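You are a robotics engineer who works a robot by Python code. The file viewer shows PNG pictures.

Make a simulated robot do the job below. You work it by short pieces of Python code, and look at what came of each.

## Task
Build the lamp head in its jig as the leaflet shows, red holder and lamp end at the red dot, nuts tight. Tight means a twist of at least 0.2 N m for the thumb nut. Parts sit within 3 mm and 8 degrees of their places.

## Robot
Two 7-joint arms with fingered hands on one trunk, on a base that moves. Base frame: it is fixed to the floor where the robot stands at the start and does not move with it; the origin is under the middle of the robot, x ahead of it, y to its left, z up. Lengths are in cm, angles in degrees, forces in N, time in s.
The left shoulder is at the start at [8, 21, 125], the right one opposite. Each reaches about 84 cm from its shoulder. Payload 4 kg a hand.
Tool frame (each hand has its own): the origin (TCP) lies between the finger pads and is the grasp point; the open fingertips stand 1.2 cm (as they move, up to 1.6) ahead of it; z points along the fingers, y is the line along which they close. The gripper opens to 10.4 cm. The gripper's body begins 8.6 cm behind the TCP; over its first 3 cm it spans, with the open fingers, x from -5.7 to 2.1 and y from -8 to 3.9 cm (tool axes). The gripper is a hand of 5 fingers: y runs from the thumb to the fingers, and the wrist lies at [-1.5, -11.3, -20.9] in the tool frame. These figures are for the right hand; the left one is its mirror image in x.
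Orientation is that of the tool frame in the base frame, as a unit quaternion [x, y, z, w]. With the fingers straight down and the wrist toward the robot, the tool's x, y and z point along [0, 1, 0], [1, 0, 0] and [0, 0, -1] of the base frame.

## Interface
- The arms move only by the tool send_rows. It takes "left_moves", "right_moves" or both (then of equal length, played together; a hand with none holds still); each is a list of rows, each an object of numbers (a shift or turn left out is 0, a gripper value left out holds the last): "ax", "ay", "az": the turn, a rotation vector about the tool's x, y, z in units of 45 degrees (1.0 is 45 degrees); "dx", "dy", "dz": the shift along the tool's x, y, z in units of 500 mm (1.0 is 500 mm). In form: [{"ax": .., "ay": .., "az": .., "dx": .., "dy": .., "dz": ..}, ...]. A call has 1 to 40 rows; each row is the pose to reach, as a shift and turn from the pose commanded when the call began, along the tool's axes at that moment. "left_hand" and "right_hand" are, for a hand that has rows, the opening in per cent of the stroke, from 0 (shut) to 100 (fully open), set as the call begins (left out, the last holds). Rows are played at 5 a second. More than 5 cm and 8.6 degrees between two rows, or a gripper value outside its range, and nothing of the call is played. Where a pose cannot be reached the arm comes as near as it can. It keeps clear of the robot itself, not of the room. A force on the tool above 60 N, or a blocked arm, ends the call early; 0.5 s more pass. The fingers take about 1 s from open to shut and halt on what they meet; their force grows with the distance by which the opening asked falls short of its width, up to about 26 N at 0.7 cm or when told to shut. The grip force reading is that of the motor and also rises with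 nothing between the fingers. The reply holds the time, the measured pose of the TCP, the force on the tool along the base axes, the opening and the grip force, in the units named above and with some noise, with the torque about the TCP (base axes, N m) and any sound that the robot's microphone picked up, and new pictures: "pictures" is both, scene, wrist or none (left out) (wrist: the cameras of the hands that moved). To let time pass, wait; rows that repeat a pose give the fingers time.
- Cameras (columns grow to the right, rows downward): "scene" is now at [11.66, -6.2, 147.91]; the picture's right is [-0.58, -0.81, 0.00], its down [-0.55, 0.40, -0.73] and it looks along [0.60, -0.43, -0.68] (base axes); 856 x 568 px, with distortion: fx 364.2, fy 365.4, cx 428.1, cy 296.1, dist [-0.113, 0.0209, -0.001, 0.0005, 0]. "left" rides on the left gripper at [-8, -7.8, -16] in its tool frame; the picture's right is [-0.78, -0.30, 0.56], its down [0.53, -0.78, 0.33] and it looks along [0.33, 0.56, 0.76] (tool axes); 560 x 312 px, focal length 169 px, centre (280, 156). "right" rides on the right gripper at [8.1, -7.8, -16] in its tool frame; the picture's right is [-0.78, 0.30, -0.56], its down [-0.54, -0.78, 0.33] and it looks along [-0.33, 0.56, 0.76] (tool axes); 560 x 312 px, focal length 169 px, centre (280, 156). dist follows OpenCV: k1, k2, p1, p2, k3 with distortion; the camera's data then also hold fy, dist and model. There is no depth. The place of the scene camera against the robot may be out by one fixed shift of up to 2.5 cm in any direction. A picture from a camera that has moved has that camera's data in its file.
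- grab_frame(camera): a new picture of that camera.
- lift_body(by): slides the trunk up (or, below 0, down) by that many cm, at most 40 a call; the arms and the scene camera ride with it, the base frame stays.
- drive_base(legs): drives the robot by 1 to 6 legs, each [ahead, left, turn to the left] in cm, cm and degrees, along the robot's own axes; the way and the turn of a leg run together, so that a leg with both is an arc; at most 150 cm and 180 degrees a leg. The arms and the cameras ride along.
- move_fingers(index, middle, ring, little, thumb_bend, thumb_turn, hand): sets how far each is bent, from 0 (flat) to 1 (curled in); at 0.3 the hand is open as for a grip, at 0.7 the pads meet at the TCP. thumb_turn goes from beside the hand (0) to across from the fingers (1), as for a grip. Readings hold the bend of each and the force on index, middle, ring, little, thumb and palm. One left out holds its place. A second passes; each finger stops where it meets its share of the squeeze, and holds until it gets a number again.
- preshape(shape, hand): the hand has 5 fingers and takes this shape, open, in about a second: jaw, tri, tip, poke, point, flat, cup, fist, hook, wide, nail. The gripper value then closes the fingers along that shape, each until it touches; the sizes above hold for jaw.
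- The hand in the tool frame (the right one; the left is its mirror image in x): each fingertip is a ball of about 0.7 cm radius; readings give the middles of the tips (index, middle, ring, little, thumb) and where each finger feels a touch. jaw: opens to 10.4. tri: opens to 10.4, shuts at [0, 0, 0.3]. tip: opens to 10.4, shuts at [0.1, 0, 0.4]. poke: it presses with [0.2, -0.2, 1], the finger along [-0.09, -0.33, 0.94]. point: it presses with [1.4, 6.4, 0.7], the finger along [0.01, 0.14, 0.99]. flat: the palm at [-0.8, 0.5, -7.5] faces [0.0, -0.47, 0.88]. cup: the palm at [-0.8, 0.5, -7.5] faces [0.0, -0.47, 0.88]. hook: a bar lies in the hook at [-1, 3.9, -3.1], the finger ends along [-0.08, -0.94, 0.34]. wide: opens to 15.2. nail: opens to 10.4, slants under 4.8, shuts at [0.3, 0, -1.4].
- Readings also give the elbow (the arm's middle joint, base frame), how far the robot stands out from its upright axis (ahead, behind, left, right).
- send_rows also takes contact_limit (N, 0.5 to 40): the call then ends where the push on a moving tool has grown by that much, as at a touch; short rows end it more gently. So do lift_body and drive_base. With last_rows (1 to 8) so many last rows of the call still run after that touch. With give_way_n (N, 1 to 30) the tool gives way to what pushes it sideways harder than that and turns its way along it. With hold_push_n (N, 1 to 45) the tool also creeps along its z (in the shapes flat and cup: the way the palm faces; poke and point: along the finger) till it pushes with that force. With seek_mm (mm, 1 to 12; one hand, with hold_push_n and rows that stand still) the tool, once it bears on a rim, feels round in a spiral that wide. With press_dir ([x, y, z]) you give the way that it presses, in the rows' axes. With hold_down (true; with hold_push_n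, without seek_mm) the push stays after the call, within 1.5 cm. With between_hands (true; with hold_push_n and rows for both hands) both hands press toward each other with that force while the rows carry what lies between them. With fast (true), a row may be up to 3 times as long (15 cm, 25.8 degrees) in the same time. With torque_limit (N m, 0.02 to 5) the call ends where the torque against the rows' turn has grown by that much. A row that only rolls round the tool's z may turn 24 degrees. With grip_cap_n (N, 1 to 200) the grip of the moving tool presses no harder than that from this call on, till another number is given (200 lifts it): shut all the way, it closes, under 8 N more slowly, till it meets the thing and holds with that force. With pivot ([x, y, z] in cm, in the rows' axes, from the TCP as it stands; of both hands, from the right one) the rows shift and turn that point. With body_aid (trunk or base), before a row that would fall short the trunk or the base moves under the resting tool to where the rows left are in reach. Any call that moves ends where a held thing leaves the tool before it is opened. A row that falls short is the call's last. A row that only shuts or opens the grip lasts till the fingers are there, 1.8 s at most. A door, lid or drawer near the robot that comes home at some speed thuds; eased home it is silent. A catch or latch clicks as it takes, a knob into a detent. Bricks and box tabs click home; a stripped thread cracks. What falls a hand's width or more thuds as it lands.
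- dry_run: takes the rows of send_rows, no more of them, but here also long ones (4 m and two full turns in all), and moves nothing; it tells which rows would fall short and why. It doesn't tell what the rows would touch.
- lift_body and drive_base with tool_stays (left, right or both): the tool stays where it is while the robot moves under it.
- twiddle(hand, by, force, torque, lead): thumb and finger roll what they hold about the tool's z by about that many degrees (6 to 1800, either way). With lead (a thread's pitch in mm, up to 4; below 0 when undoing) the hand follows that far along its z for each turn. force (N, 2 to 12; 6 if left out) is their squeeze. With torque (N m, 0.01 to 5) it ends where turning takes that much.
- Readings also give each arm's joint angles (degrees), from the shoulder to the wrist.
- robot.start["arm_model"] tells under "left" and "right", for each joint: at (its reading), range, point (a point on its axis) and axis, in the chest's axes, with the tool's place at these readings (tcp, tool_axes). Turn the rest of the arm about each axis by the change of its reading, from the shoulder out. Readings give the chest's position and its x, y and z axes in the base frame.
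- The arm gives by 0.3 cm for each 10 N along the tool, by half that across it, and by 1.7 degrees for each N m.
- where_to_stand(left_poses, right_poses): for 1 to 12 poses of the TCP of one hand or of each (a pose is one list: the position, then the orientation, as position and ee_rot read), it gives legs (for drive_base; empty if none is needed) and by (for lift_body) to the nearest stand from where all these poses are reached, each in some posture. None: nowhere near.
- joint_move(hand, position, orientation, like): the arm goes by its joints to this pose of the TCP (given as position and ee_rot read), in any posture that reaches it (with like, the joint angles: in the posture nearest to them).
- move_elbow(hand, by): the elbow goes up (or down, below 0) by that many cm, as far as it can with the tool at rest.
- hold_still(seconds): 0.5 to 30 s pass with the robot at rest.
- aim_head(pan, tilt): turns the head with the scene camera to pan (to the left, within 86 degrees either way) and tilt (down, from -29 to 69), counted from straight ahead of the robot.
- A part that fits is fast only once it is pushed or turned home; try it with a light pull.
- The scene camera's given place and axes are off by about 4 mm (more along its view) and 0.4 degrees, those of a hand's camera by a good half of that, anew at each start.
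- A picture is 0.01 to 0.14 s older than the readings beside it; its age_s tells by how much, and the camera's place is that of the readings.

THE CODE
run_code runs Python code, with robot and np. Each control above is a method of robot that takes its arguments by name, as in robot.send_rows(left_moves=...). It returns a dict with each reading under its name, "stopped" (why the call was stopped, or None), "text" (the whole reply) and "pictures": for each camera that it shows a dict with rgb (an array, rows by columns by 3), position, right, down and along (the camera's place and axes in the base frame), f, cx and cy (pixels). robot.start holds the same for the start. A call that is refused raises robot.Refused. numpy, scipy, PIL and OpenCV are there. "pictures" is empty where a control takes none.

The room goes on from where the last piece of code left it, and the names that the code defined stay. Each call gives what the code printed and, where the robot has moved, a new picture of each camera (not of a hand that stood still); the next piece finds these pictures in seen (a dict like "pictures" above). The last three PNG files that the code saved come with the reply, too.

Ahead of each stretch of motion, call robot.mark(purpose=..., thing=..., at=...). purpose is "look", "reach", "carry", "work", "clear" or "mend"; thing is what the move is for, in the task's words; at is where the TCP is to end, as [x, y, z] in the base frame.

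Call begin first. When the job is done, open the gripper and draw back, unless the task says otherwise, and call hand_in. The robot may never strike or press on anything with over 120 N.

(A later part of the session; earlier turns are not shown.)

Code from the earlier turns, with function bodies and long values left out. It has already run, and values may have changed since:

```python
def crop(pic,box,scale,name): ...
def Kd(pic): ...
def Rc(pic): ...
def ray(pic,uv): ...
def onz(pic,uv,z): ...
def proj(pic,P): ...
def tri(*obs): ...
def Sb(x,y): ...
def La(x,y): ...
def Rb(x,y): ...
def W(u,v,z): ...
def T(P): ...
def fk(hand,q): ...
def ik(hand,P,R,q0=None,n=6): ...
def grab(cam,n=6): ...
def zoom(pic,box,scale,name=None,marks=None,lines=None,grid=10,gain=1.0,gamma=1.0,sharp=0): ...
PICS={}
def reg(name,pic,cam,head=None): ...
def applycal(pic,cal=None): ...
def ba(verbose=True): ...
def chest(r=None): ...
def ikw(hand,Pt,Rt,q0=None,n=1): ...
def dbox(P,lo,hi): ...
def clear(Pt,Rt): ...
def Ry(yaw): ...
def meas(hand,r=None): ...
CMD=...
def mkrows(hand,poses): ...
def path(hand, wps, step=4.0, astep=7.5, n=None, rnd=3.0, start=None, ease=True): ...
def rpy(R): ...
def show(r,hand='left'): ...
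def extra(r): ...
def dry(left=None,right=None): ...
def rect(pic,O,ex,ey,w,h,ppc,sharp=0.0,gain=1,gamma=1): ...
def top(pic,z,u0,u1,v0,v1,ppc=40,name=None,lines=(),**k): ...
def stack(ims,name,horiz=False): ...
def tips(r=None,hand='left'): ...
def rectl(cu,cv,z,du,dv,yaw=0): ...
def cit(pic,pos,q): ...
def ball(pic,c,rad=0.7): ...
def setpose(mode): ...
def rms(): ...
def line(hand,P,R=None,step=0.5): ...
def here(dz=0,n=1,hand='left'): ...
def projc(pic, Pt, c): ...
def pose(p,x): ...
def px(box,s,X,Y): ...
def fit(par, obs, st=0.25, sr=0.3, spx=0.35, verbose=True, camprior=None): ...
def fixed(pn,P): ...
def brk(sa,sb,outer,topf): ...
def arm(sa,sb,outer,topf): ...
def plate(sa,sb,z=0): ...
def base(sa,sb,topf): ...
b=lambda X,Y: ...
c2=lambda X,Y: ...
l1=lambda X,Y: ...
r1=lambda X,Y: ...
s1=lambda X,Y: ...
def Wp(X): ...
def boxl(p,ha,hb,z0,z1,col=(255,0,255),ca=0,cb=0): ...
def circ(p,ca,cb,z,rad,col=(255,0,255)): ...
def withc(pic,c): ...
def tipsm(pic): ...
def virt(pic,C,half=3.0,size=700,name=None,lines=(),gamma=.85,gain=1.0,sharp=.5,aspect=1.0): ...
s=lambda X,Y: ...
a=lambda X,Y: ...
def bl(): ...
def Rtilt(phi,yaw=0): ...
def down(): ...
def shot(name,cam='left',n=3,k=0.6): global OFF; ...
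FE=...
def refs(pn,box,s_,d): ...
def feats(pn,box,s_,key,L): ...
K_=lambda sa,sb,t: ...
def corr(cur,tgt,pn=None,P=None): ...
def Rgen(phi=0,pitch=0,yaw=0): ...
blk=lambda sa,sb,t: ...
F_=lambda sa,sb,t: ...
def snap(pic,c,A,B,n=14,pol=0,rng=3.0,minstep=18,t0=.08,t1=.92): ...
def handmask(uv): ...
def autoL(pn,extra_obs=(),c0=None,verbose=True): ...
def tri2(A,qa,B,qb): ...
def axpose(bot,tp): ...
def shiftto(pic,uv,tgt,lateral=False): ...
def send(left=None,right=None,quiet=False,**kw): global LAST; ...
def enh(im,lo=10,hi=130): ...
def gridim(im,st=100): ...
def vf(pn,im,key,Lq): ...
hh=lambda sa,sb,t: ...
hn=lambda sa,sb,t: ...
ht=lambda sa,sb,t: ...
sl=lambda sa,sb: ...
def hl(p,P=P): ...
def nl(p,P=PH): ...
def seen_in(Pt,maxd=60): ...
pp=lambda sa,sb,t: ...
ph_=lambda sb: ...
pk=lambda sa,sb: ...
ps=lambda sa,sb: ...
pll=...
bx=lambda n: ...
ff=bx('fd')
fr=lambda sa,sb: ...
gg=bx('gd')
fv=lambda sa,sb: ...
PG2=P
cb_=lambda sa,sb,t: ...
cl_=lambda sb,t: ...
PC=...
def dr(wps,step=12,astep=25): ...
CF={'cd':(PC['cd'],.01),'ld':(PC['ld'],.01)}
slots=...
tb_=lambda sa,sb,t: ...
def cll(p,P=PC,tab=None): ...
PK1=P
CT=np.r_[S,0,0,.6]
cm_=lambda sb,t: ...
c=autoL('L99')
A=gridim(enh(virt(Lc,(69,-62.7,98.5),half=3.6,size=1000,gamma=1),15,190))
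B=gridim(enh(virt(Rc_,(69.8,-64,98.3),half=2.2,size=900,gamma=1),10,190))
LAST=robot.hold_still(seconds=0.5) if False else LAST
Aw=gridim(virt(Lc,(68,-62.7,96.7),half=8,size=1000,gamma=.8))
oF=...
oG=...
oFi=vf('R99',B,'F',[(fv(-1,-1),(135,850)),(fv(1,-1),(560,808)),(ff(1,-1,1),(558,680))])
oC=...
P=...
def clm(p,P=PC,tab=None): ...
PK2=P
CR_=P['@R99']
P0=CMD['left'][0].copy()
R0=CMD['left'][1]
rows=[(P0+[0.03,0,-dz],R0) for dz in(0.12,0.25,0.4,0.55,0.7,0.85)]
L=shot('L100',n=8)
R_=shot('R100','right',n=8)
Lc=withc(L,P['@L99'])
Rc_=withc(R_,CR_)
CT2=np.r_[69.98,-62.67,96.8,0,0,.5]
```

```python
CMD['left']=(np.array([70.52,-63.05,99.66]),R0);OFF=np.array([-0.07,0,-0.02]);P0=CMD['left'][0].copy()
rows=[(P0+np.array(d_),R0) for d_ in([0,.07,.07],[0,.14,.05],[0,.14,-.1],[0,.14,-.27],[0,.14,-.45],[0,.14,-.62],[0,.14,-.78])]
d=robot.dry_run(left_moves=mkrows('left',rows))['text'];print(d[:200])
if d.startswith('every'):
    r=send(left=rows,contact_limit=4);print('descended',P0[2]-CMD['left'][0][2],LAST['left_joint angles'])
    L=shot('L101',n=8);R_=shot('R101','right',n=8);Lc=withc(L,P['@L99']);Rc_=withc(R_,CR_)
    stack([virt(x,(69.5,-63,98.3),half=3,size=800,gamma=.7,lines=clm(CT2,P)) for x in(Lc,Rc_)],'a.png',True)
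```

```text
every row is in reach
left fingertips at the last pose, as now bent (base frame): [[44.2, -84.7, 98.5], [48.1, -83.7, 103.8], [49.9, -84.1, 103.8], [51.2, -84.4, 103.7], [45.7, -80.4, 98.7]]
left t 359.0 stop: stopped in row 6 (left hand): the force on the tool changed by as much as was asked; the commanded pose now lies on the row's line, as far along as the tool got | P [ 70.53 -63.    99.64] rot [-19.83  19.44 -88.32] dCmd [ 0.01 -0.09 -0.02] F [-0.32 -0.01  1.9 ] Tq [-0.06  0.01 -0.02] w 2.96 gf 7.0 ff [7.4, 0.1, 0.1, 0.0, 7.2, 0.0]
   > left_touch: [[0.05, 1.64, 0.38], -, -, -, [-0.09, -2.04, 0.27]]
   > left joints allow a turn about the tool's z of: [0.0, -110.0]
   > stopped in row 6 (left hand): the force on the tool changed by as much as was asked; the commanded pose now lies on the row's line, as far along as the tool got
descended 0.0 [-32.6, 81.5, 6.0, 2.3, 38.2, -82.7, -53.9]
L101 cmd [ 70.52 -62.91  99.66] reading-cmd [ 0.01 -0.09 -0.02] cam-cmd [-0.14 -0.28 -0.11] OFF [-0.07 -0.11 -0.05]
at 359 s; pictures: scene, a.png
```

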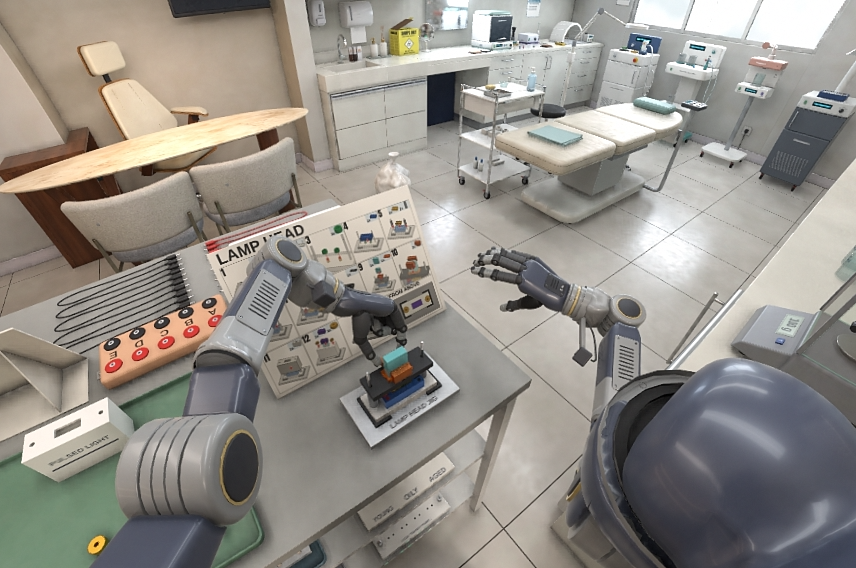

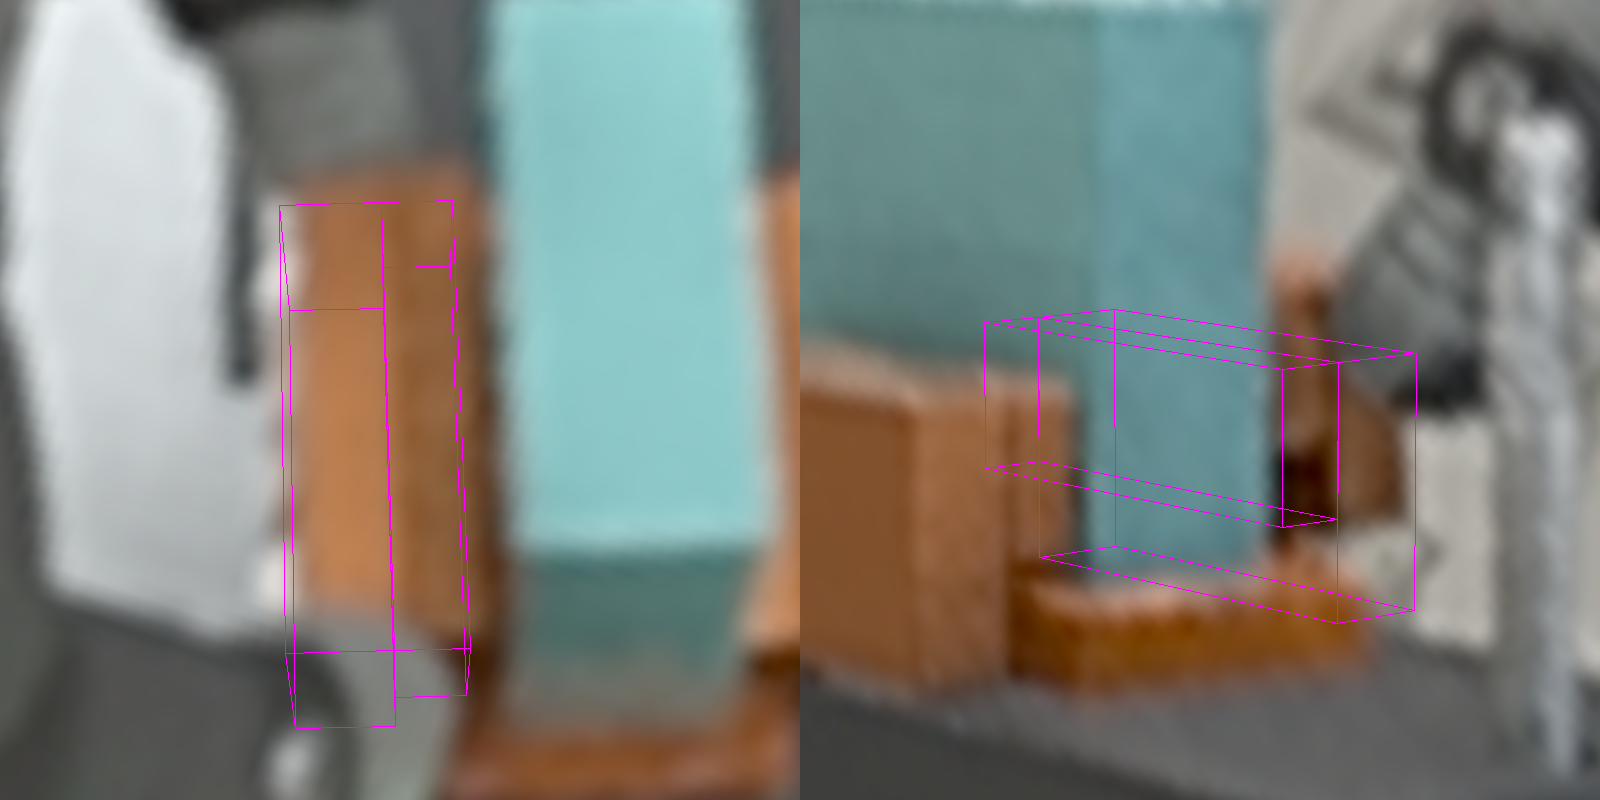

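```python
L=shot('L101',n=14);R_=shot('R101','right',n=14);c=autoL('L101',c0=PK2['@L99'].copy());Lc=withc(L,PK2['@L99']);Rc_=withc(R_,CR_)
A=gridim(enh(virt(Lc,(69,-62.7,98.5),half=3.6,size=1000,gamma=1),15,190));B=gridim(enh(virt(Rc_,(68.3,-64,98.3),half=2.2,aspect=1.7,size=900,gamma=1),10,190))
A.save('a.png');B.save('b.png');Aw=gridim(virt(Lc,(68,-62.7,96.7),half=8,size=1000,gamma=.8));Aw.save('c.png')
```

```text
L101 cmd [ 70.52 -62.91  99.66] reading-cmd [ 0.01 -0.09 -0.02] cam-cmd [-0.14 -0.28 -0.11] OFF [-0.07 -0.16 -0.06]
L101 corr [-0.14  0.35  0.39  0.15  0.03 -0.11] [(3, 0.13, 0.13), (2, -0.02, 0.05), (14, 0.03, 0.04), (14, -0.01, 0.05)]
at 359 s; pictures: a.png, b.png, c.png
```

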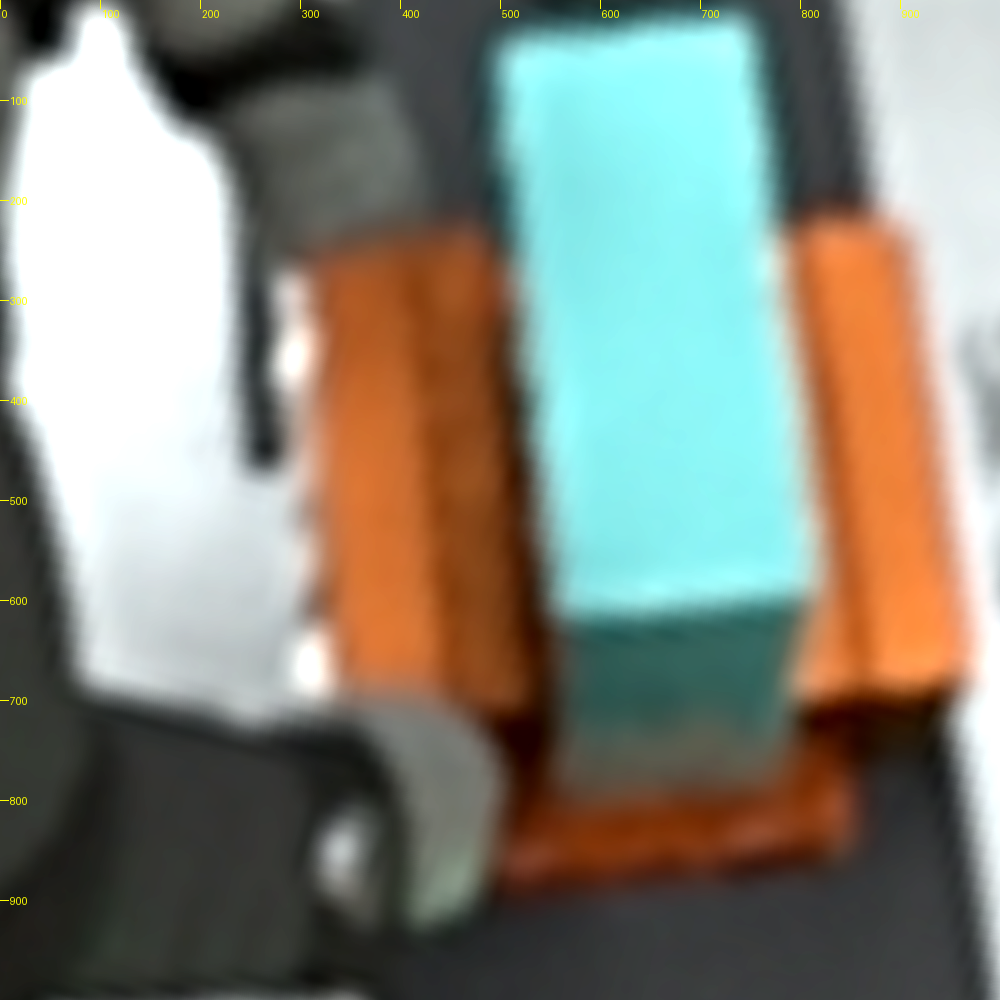

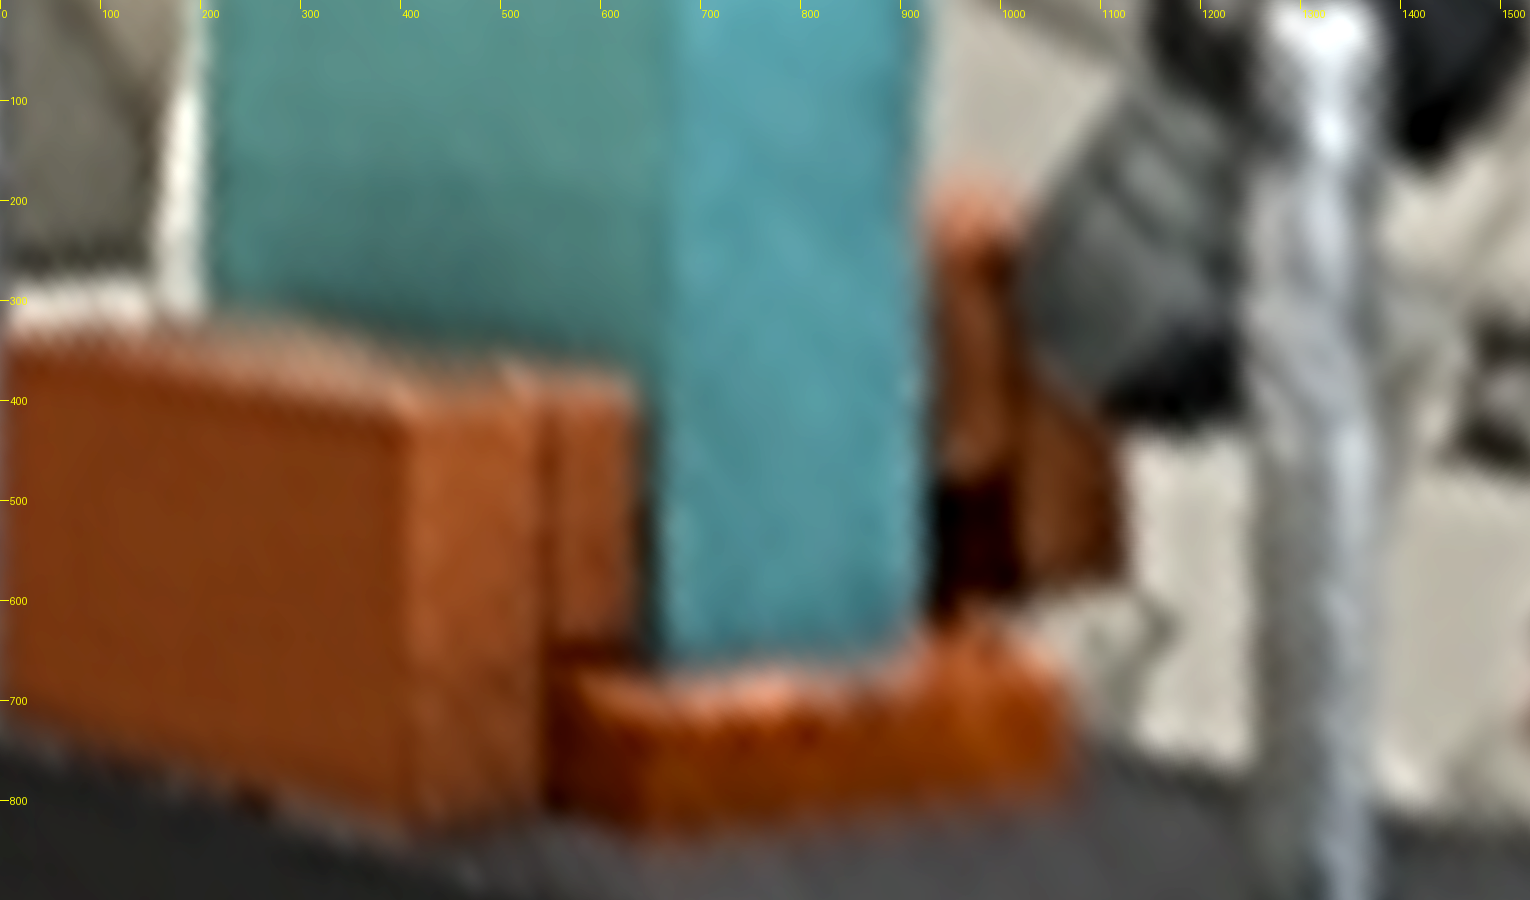

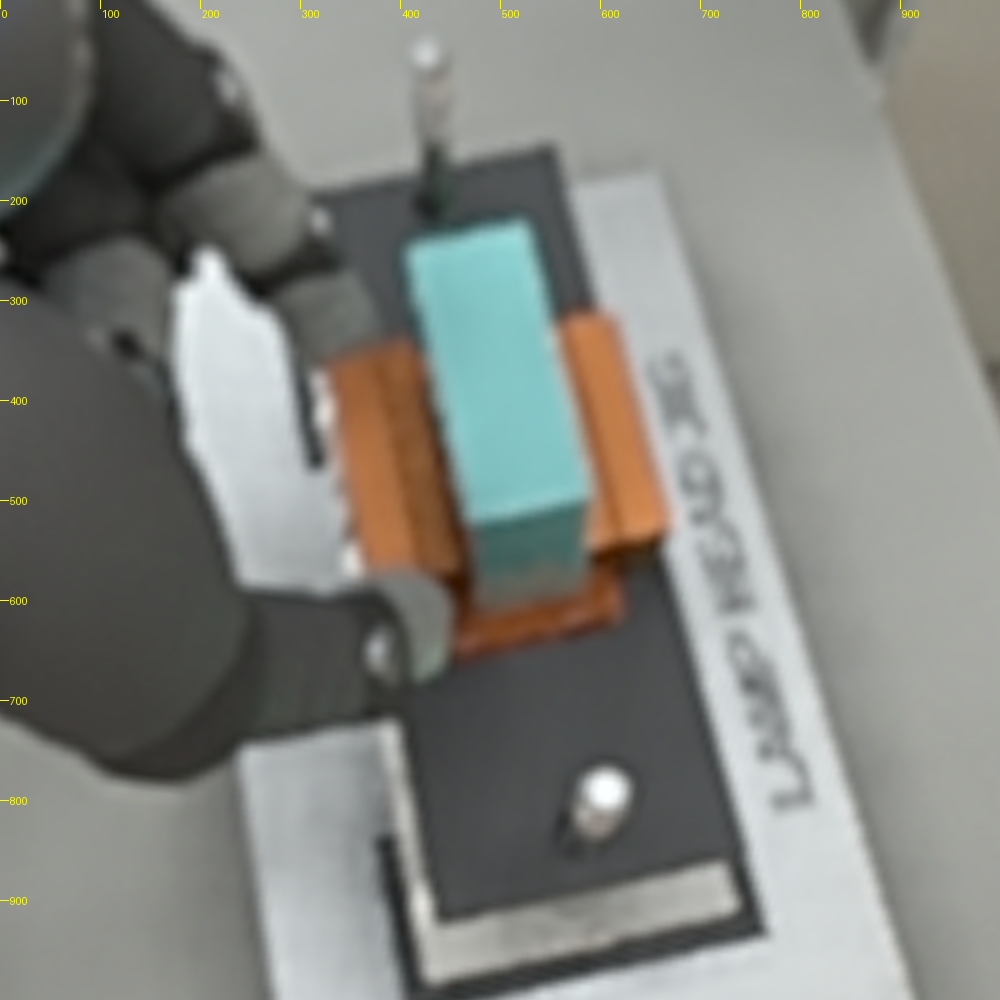

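```python
Bw=gridim(virt(Rc_,(68,-62.7,97.5),half=4,aspect=1.8,size=800,gamma=.7));Bw.save('b.png')
oP=vf('L101',Aw,'PL',[(pp(-1,-1,1),(555,146)),(pp(-1,1,1),(768,935)),(pp(1,1,1),(440,922)),((pp(1,1,1),pp(1,-1,1)),[(403,740),(425,850)]),((pp(-1,1,1),pp(-1,-1,1)),[(585,280),(672,600),(730,800)]),((pp(1,-1,1),pp(-1,-1,1)),[(325,188)])])
oRod=[('L101',lambda P:FE['rL1']+[0,0,.05],Aw.back(605,790)),('L101',lambda P:FE['rR1']+[0,0,.05],Aw.back(426,54))]
oF=vf('L101',A,'CF',[(cb_(-1,-1,1),(910,212)),(cb_(-1,1,1),(980,688)),(cb_(1,-1,1),(803,220)),(cb_(1,1,1),(862,695))])+vf('R101',B,'CF',[(cl_(-1,1),(640,385)),(cl_(-1,0),(635,645)),(cb_(-1,-1,1),(405,415)),(cb_(-1,-1,0),(408,835)),(cb_(1,-1,0),(545,815))])
oC=vf('L101',A,'C',[(cm_(-1,1),(495,222)),(cm_(1,1),(533,712)),(cb_(-1,-1,1),(410,235)),((cb_(-1,-1,1),cb_(-1,1,1)),[(428,400),(455,670)]),((cb_(1,-1,1),cb_(-1,-1,1)),[(330,255)]),((cb_(1,-1,0),cb_(1,1,0)),[(312,300),(330,680)])])
oC+=vf('R101',B,'C',[(cb_(1,-1,0),(1135,580)),(cb_(-1,-1,0),(1022,600)),((cb_(1,-1,0),cb_(1,-1,1)),[(1122,450)]),((cb_(-1,-1,0),cb_(-1,-1,1)),[(1003,330),(1015,480)]),((cm_(-1,0),(lambda P:[-P['cd'][0],-P['cd'][1],P['ld'][1]])),[(970,478)]),((cm_(-1,1),cb_(-1,-1,1)),[(965,250)])])
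PF={k:(PG2[k],.02) for k in('pa','pb','ph','hb5')}
P=fit({**CF,**PF,'PL':(PK1['PL'],[.12,.12,.05,.3,1.5,1]),'CF':(CT,[.12,.12,.08,.4,1.5,1]),'C':([70.0,-62.6,97.4,0,-3,0],[.5,.5,.5,4,10,4])},oP+oRod+oF+oC,camprior={'L101':(np.array([-.2,.25,.2,.15,.03,-.12]),np.array([.15]*3+[.15]*3)),'R101':(CR_,np.array([.1]*3+[.05]*3))})
print('tab end',pose(P['C'],[0,1,-.76]),pose(P['C'],[0,-1,-.76]),'slot',pose(P['PL'],[1.85,1,1.04]),pose(P['PL'],[1.85,-1,1.04]),'front slot',pose(P['PL'],[-1.85,0,1.04]))
Lc=fixed('L101',P);Rc_=fixed('R101',P)
stack([virt(x,(69,-63,98.3),half=4,size=800,gamma=.7,lines=clm(P['C'],P,PK1['td'])+slots(P['PL'])+cll(P['CF'],P)+pll(P['PL'],PG2)[:6]) for x in(Lc,Rc_)],'a.png',True)
```

```text
cd [0.39 1.77 1.92] +- [0.01 0.01 0.01]
ld [0.54 0.77] +- [0.01 0.01]
pa 2.31 +- 0.02
pb 6.28 +- 0.02
ph 1.04 +- 0.02
hb5 5.5 +- 0.02
PL [ 68.09 -62.59  95.7   -0.23  -1.35   0.11] +- [0.04 0.05 0.05 0.3  1.26 0.29]
CF [ 66.28 -62.7   96.81  -0.27   0.79  -0.25] +- [0.04 0.04 0.06 0.4  0.75 0.57]
C [ 70.05 -62.67  97.36  -2.61  -3.02   0.21] +- [0.04 0.07 0.08 1.55 1.07 0.59]
@L101 [-0.19  0.21  0.08  0.17  0.01 -0.15] +- [0.05 0.05 0.08 0.14 0.14 0.13]
@R101 [-0.05  0.09 -0.1  -0.25 -0.37 -0.11] +- [0.07 0.08 0.07 0.05 0.05 0.05]
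res [('L101', 0.3), ('L101', 8.1), ('L101', 1.2), ('L101', 0.3), ('L101', 0.6), ('L101', 0.2), ('L101', 0.2), ('L101', 0.4), ('L101', 0.5), ('L101', 0.5), ('L101', 0.5), ('L101', 0.4), ('R101', 0.4), ('R101', 0.2), ('R101', 0.1), ('R101', 0.1), ('R101', 0.1), ('L101', 0.5), ('L101', 0.1), ('L101', 0.3), ('L101', 0.1), ('L101', 0.7), ('L101', 0.3), ('R101', 0.2), ('R101', 0.4), ('R101', 0.3), ('R101', 0.1), ('R101', 0.4), ('R101', 0.5)]
tab end [ 70.09 -61.7   96.56] [ 70.09 -63.7   96.65] slot [ 69.91 -61.59  96.78] [ 69.92 -63.59  96.79] front slot [ 66.21 -62.59  96.7 ]
at 359 s; pictures: b.png, a.png
```

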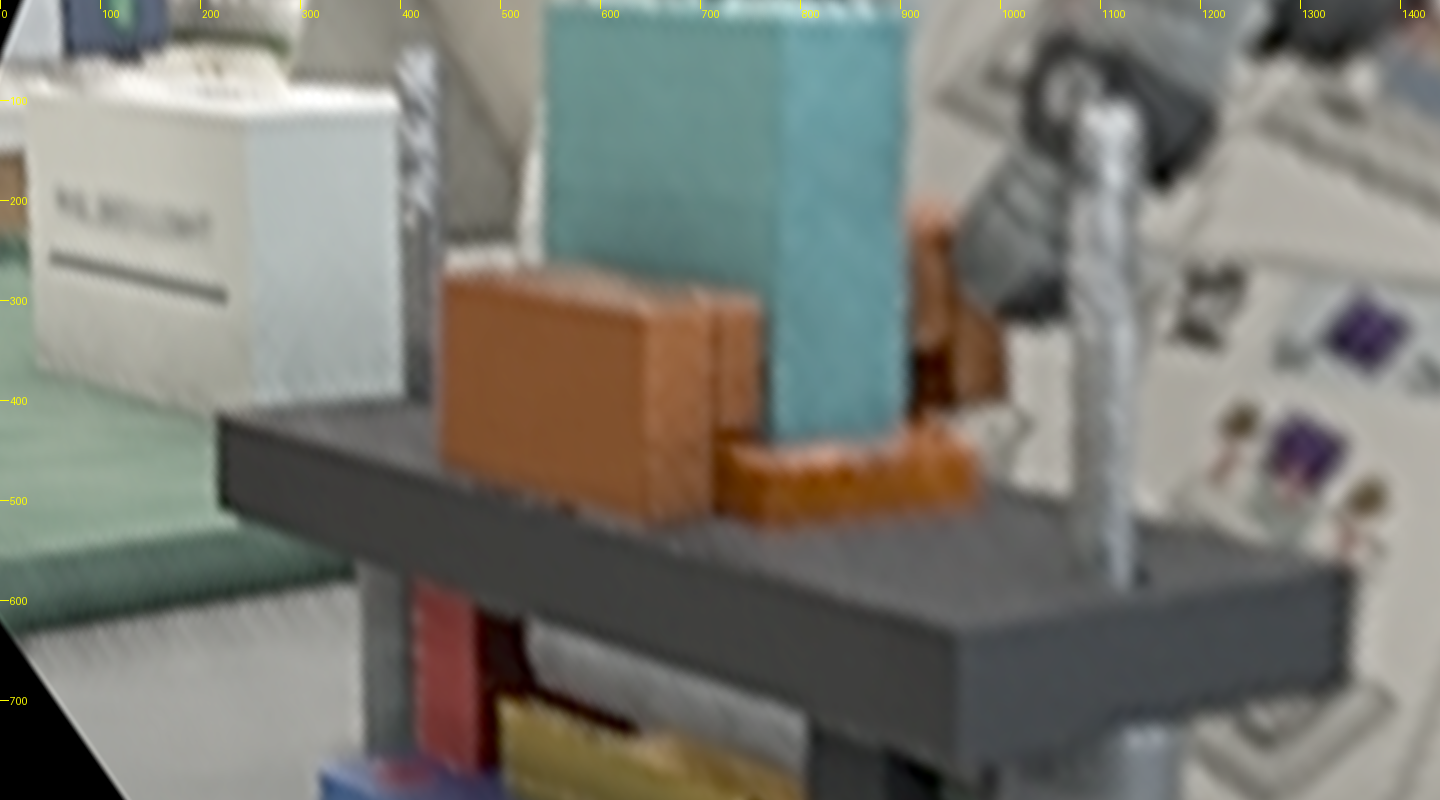

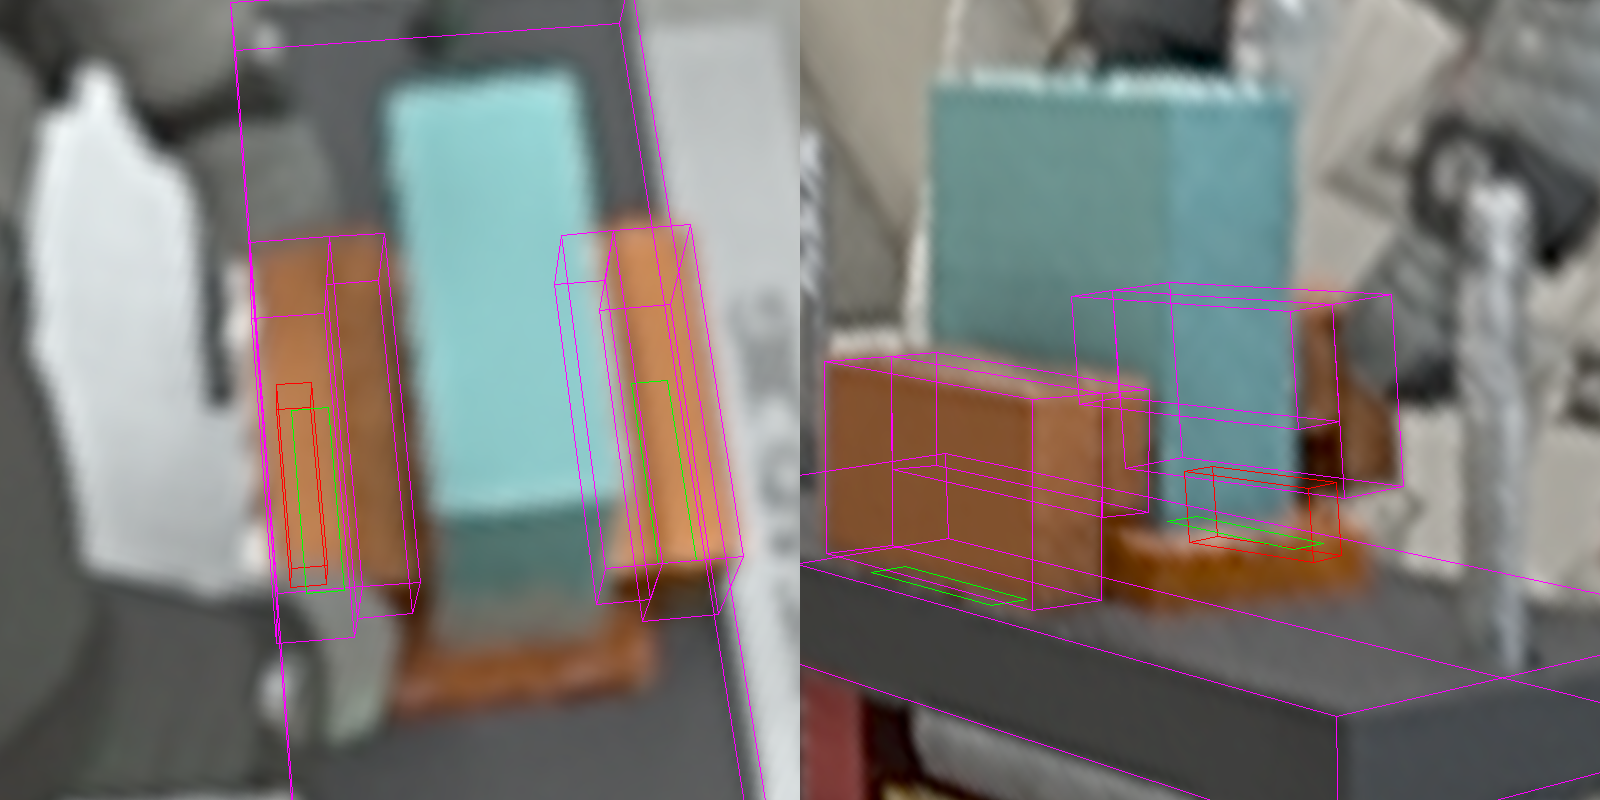

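```python
import inspect
P0,R0c=CMD['left']
robot.mark(purpose='carry',thing='rear clamp',at=[float(x) for x in W(P0[0]-0.13,P0[1]+0.04,P0[2]-0.6)])
rows=[(P0+[-0.02,0.02,0.12],R0c),(P0+[-0.13,0.04,0.12],R0c)]
print(robot.dry_run(left_moves=mkrows('left',rows))['text'][:300])
```

```text
every row is in reach
left fingertips at the last pose, as now bent (base frame): [[44.1, -84.7, 99.4], [48.0, -83.6, 104.7], [49.8, -84.0, 104.7], [51.0, -84.4, 104.6], [45.6, -80.3, 99.5]]
at 359 s; pictures: scene
```

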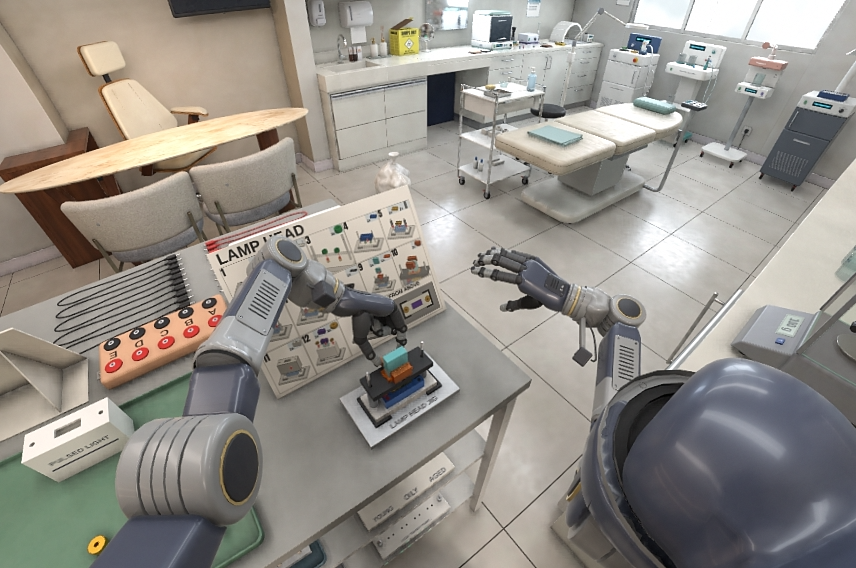

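```python
Pa=P0+[-0.13,0.04,0.12]
rows=[(P0+[-0.02,0.02,0.12],R0c),(Pa,R0c)]+[(Pa+[0,0,-0.1*i],R0c) for i in range(1,8)]
r=send(left=rows,contact_limit=3.0)
print(CMD['left'][0])
shot('L102','left');shot('R102','right')
a=virt(PICS['L102'],(69.5,-62.7,98),half=4,size=600);b=virt(PICS['R102'],(69.5,-62.7,98),half=4,size=600)
stack([a,b]).save('a.png') if True else None
```

```text
left t 360.9 stop: stopped in row 6 (left hand): the force on the tool changed by as much as was asked; the commanded pose now lies on the row's line, as far along as the tool got | P [ 70.24 -62.92  99.72] rot [-19.83  19.44 -88.32] dCmd [-0.15 -0.05 -0.06] F [-0.43  0.91  0.2 ] Tq [ 0.    0.   -0.01] w 2.97 gf 7.5 ff [7.0, 0.0, 0.0, 0.1, 7.0, 0.0]
   > left_touch: [[0.04, 1.65, 0.41], -, -, -, [-0.07, -1.98, 0.32]]
   > left joints allow a turn about the tool's z of: [0.0, -110.0]
   > stopped in row 6 (left hand): the force on the tool changed by as much as was asked; the commanded pose now lies on the row's line, as far along as the tool got
[ 70.39 -62.87  99.78]
L102 cmd [ 70.39 -62.87  99.78] reading-cmd [-0.15 -0.05 -0.06] cam-cmd [-0.15 -0.3  -0.11] OFF [-0.12 -0.17 -0.07]
Traceback (most recent call last):
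  File "code185", line 7, in <module>
    stack([a,b]).save('a.png') if True else None
    ~~~~~^^^^^^^
TypeError: stack() missing 1 required positional argument: 'name'
at 361 s; pictures: scene
```

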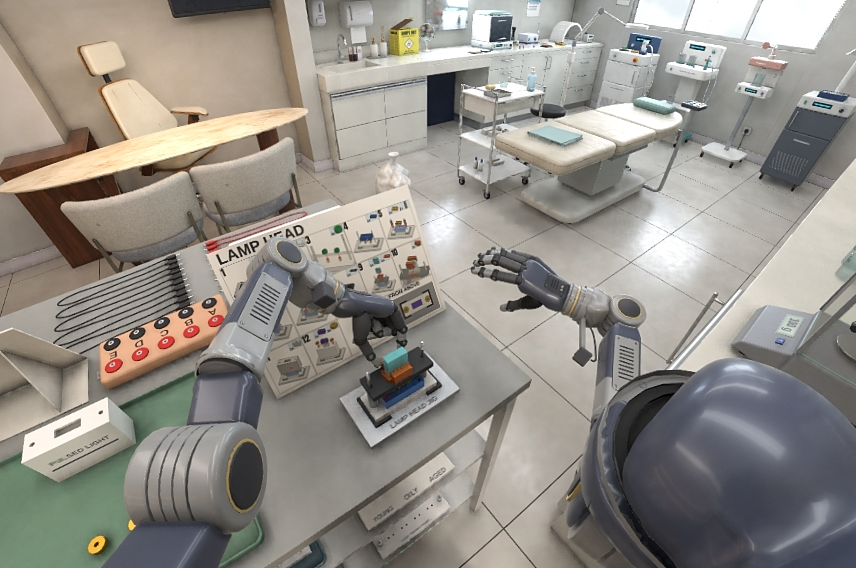

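```python
print(r['text'])
a=virt(PICS['L102'],(69.8,-62.7,97.8),half=3.2,size=640);b=virt(PICS['R102'],(69.5,-62.7,97.8),half=3.2,size=640)
a1=virt(PICS['L101'],(69.8,-62.7,97.8),half=3.2,size=640);b1=virt(PICS['R101'],(69.5,-62.7,97.8),half=3.2,size=640)
stack([a1,a],'a.png');stack([b1,b],'b.png')
```

```text
t: 360.9
left_position: [44.92, -82.92, 99.72]
left_ee_rot: [0.962, -0.166, -0.214, -0.035]
left_ft_force: [-0.1, 1.0, 0.2]
left_ft_torque: [0.0, 0.0, -0.01]
left_grip_width: 2.97
left_grip_force: 7.5
left_shape: tip
left_bend: [0.59, 1.0, 1.0, 1.0, 0.57, 1.0]
left_finger forces: [7.0, 0.0, 0.0, 0.1, 7.0, 0.0]
left_fingertips: [[-0.07, 2.14, 0.44], [0.81, -0.3, -5.86], [2.52, -0.38, -6.67], [3.69, -0.56, -6.99], [-0.03, -2.47, 0.28]]
left_touch: [[0.04, 1.65, 0.41], -, -, -, [-0.07, -1.98, 0.32]]
left_joint angles: [-32.9, 79.3, 5.9, 6.7, 38.1, -84.4, -52.5]
left_elbow: [39.76, -51.42, 118.36]
right_position: [36.53, -104.26, 103.23]
right_ee_rot: [0.522, 0.689, 0.306, 0.399]
right_ft_force: [-0.2, 0.3, -0.6]
right_ft_torque: [0.01, 0.02, -0.01]
right_grip_width: 10.35
right_grip_force: 0.0
right_shape: jaw
right_bend: [0.3, 0.3, 0.3, 0.3, 0.3, 0.97]
right_finger forces: [0.0, 0.0, 0.0, 0.0, 0.0, 0.0]
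right_fingertips: [[0.58, 5.71, 0.29], [-1.15, 5.9, 0.4], [-2.77, 5.9, -0.04], [-4.29, 5.7, -1.94], [-0.01, -5.92, 0.22]]
right_joint angles: [77.4, 28.7, -22.7, 71.5, 106.4, -84.7, -95.9]
right_elbow: [5.29, -80.09, 98.55]
left joints allow a turn about the tool's z of: [0.0, -110.0]
trunk travel left (down, up): [-63.2, 20.8]
robot x, y, heading: [7.88, -45.44, -20.5]
stands out: [63.6, 27.0, 29.7, 62.9]
chest position: [7.98, -45.55, 125.58]
chest axes: [[0.9378, -0.3471, -0.0024], [0.3471, 0.9378, 0.0019], [0.0016, -0.0026, 1.0]]
head pan, tilt: [-35.6, 42.7]
stopped in row 6 (left hand): the force on the tool changed by as much as was asked; the commanded pose now lies on the row's line, as far along as the tool got
at 361 s; pictures: a.png, b.png
```

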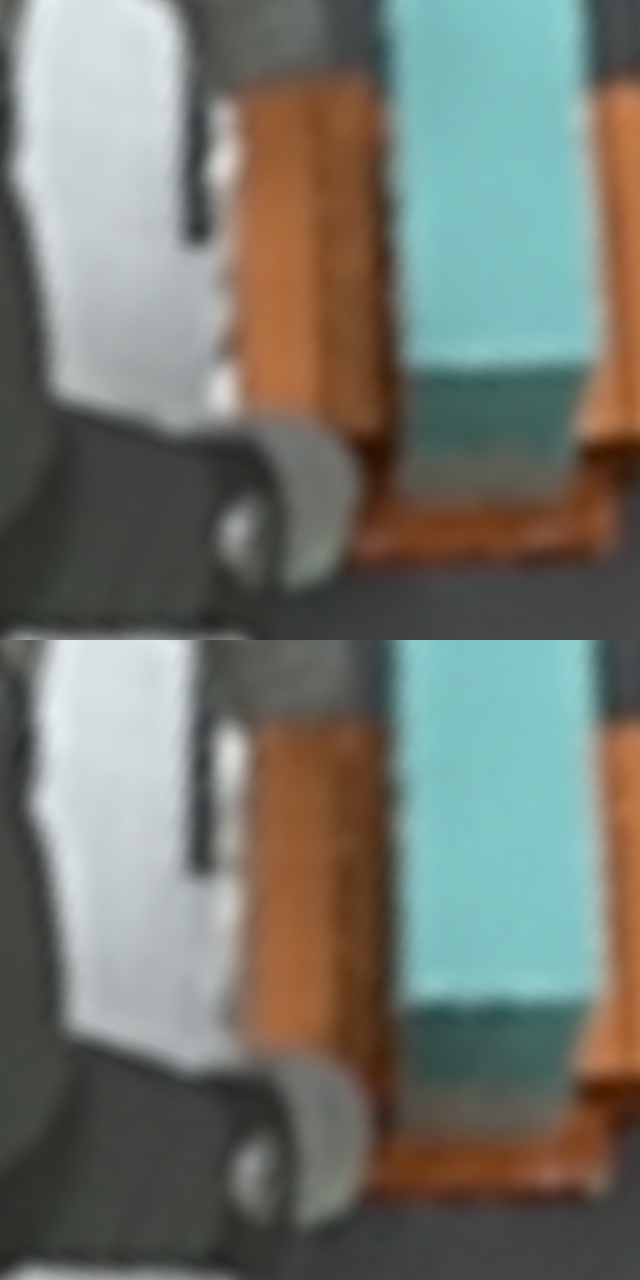

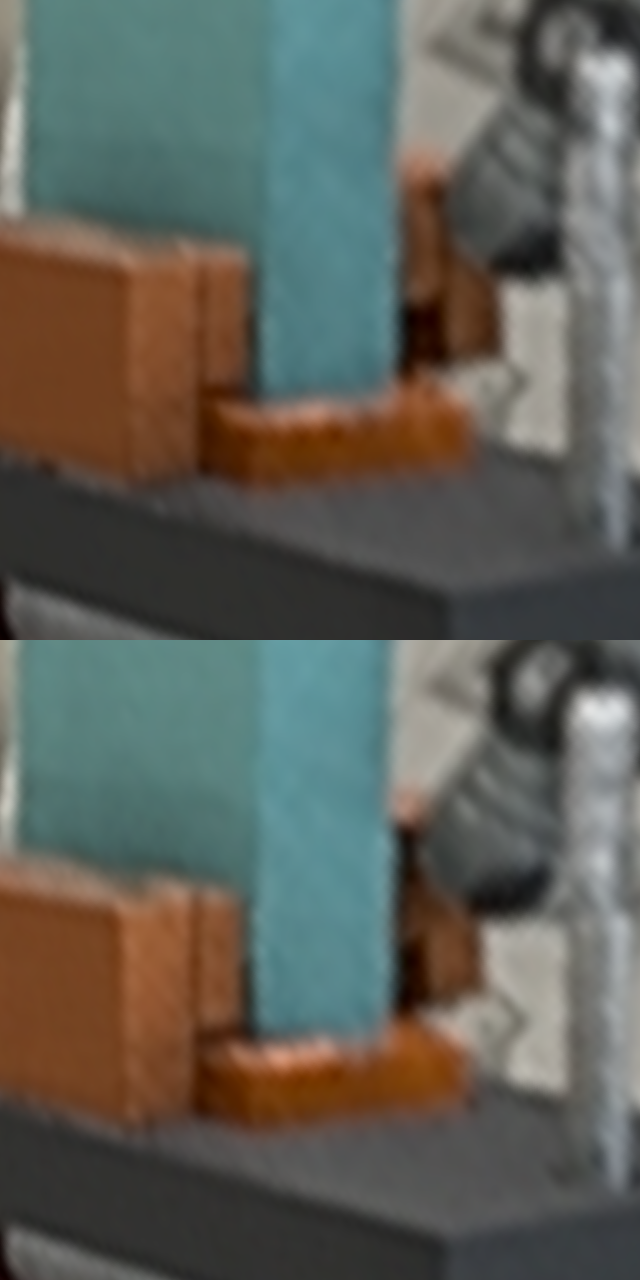

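```python
def pr(n_):
    d=globals()[n_]
    if isinstance(d,dict):
        o={}
        for k,v in d.items():
            try: o[k]=np.round(v,2)
            except Exception: o[k]=str(v)[:200]
        print(n_,o)
    else: print(n_,str(d)[:600])
for n_ in ['CF','PG2','PK1','PK2']: pr(n_)
print(list(globals())[-60:])
a=gridim(virt(PICS['L102'],(69.5,-62.7,97.8),half=7,size=900));b=gridim(virt(PICS['R102'],(68.5,-62.7,97.8),half=5,size=900))
a.save('a.png');b.save('b.png');imL,imR=a,b
```

```text
CF {'cd': '(array([0.39, 1.75, 1.92]), 0.01)', 'ld': '(array([0.54, 0.77]), 0.01)'}
PG2 {'pa': np.float64(2.36), 'pb': np.float64(6.25), 'ph': np.float64(1.04), 'hb5': np.float64(5.5), 'ka': np.float64(1.36), 'kb': np.float64(2.52), 'ca': np.float64(1.85), 'cb': np.float64(1.03), 'fd': array([1.33, 2.43, 0.85]), 'fpz': np.float64(0.26), 'gd': array([0.8 , 1.94, 4.37]), 'PL': array([ 68.13, -62.63,  95.68,   0.03,  -0.17,   0.58]), 'F': array([ 68.09, -62.77,  96.56,   0.22,  -0.03,   0.93]), 'G': array([ 68.12, -62.58,  97.71,  -0.64,   0.52,   1.51]), '@L87': array([-0.07,  0.1 ,  0.15,  0.11, -0.05,  0.08]), '@R87': array([ 0.  ,  0.06, -0.11, -0.25, -0.37, -0.12])}
PK1 {'pa': np.float64(2.36), 'pb': np.float64(6.24), 'ph': np.float64(1.04), 'hb5': np.float64(5.5), 'cd': array([0.4 , 1.76, 1.94]), 'ld': array([0.54, 0.77]), 'td': array([0.19, 1.  , 0.76]), 'gd': array([0.8 , 1.94, 4.37]), 'G': array([ 68.11, -62.67,  97.1 ,  -0.04,  -0.03,   1.15]), 'PL': array([ 68.11, -62.69,  95.69,  -0.06,  -0.14,   0.6 ]), 'C': array([ 65.87, -62.55,  97.74,  -0.1 ,   0.79,   0.03]), '@L91': array([-0.34,  0.21, -0.02,  0.22,  0.02,  0.12]), '@R91': array([-0.02,  0.12, -0.02, -0.24, -0.37, -0.11])}
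PK2 {'cd': array([0.39, 1.77, 1.92]), 'ld': array([0.54, 0.77]), 'gd': array([0.8 , 1.95, 4.37]), 'fd': array([1.32, 2.43, 0.85]), 'fpz': np.float64(0.26), 'F': array([ 68.1 , -62.69,  96.44,   0.05,   0.24,   0.94]), 'G': array([ 68.17, -62.64,  97.14,  -0.18,   0.53,  -0.08]), 'CF': array([ 66.28, -62.72,  96.82,  -0.34,   0.1 ,   0.05]), 'C': array([ 69.99, -62.71,  97.3 ,  -3.54,  -3.43,   0.83]), '@L99': array([-0.29,  0.13,  0.05,  0.15,  0.03, -0.15]), '@R99': array([-0.11,  0.11, -0.12, -0.25, -0.37, -0.11])}
['A3', 'A4', 'A5', 'Rg', 'gul', 'fv', 'oG', 'oRod', 'PG2', 'GT', 'imsC', 'ks2', 'imsD', 'cb_', 'cl_', 'PC', 'O_', 'ex_', 'ey_', 'RF', 'RB0', 'RB1', 'dr', 'pt', 'PK', 'cll', 'A1', 'CF', 'PLc', 'slots', 'tb_', 'oC', 'PK1', 'CT', 'S95', 'q0', 'ph', 'Cl', 'RB2', 'ax', 'act', 'org', 'inT', 'Rrel', 'tgtO', 'PH_', 'cm_', 'S99', 'Aw', 'oFi', 'clm', 'PK2', 'CT2', 'd_', 'Bw', 'R0c', 'Pa', 'a1', 'b1', 'n_']
at 361 s; pictures: a.png, b.png
```

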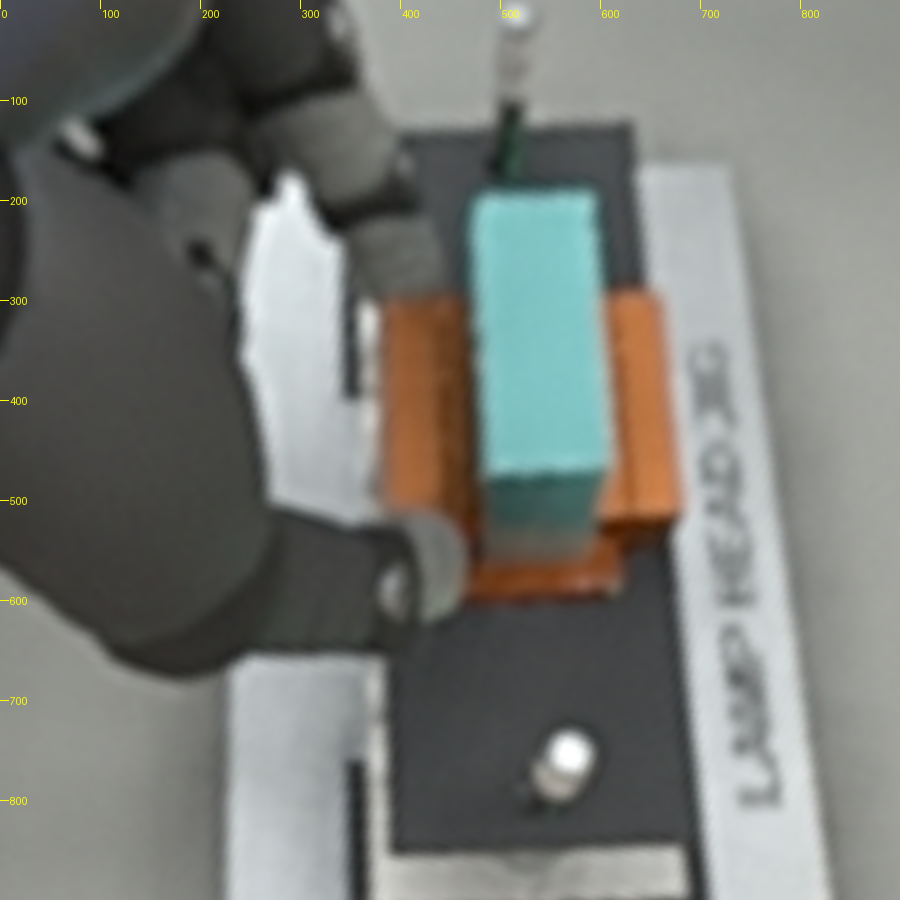

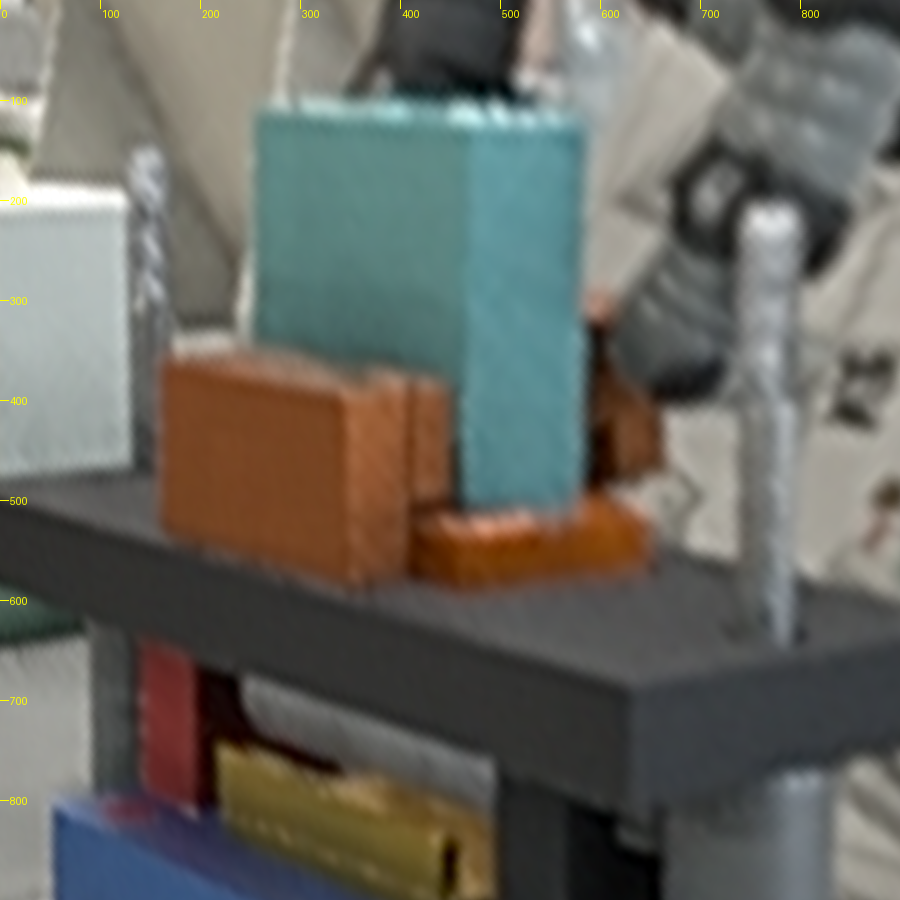

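```python
print(T(PICS['L102']['position']),T(PICS['R102']['position']))
for n_ in ['S99','oFi','oG','oC']:
    print(n_,str(globals()[n_])[:500])
def show2(pnL,pnR,cL,cR,Ls,half=3.2,size=800,C=(69.3,-62.7,98)):
    pl=withc(PICS[pnL],cL);prr=withc(PICS[pnR],cR)
    a=gridim(virt(pl,C,half=half,size=size,lines=Ls));b=gridim(virt(prr,C,half=half,size=size,lines=Ls))
    stack([a,b],'a.png',True)
    a=gridim(virt(pl,C,half=half,size=size));b=gridim(virt(prr,C,half=half,size=size))
    stack([a,b],'b.png',True)
    return a,b
Ls=clm([70.05,-62.67,97.36,0,-3,0],PC,[.19,1,.76])+cll(PK2['CF'])+boxl(PK2['G'],.8,1.95,0,4.37,(0,0,255))+boxl(PG2['PL'],2.36,6.25,0,1.04,(0,255,0))+slots(PG2['PL'])
iL,iR=show2('L102','R102',PK2['@L99'],PK2['@R99'],Ls)
```

```text
[ 69.76 -55.15 117.55] [ 50.05 -86.82 102.78]
S99 {'position': array([ 17.15, -53.71, 149.94]), 'right': array([-0.83, -0.56, -0.  ]), 'down': array([-0.38,  0.57, -0.73]), 'along': array([ 0.41, -0.61, -0.68]), 'f': 364.2, 'cx': 428.1, 'cy': 296.1, 'fy': 365.4, 'dist': array([-0.11,  0.02, -0.  ,  0.  ,  0.  ]), 'model': 'radial', 'age_s': 0.028, 'rgb': array([[[152, 138, 121],
        [153, 139, 122],
        [154, 140, 123],
        ...,
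        [176, 176, 173],
        [179, 178, 176],
        [181, 180, 177]],

       [[153, 139, 122],
   
oFi [('R99', <function vf.<locals>.<lambda> at 0x7fc7752722a0>, array([106.51,  96.26])), ('R99', <function vf.<locals>.<lambda> at 0x7fc775272700>, array([125.53, 108.82])), ('R99', <function vf.<locals>.<lambda> at 0x7fc775270fe0>, array([129.63, 105.63]))]
oG [('L99', <function vf.<locals>.<lambda> at 0x7fc775272a20>, array([284.78, 163.55])), ('L99', <function vf.<locals>.<lambda> at 0x7fc7752713a0>, array([299.61, 158.41])), ('L99', <function vf.<locals>.<lambda> at 0x7fc775272de0>, array([313.36, 190.77])), ('L99', <function vf.<locals>.<lambda> at 0x7fc775272ca0>, array([298.35, 196.76])), ('R99', <function vf.<locals>.<lambda> at 0x7fc775270540>, array([[134.7 ,  77.57],
       [115.72,  90.26]])), ('R99', <function vf.<locals>.<lambda> at 0x7fc
oC [('L101', <function vf.<locals>.<lambda> at 0x7fc7752c4860>, array([289.44, 172.76])), ('L101', <function vf.<locals>.<lambda> at 0x7fc7752c49a0>, array([300.08, 201.26])), ('L101', <function vf.<locals>.<lambda> at 0x7fc7752c4b80>, array([284.78, 174.89])), ('L101', <function vf.<locals>.<lambda> at 0x7fc7752c4ae0>, array([[288.52, 184.2 ],
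       [294.7 , 199.98]])), ('L101', <function vf.<locals>.<lambda> at 0x7fc7752c45e0>, array([[280.52, 177.35]])), ('L101', <function vf.<locals>.<lambda>
at 361 s; pictures: a.png, b.png
```

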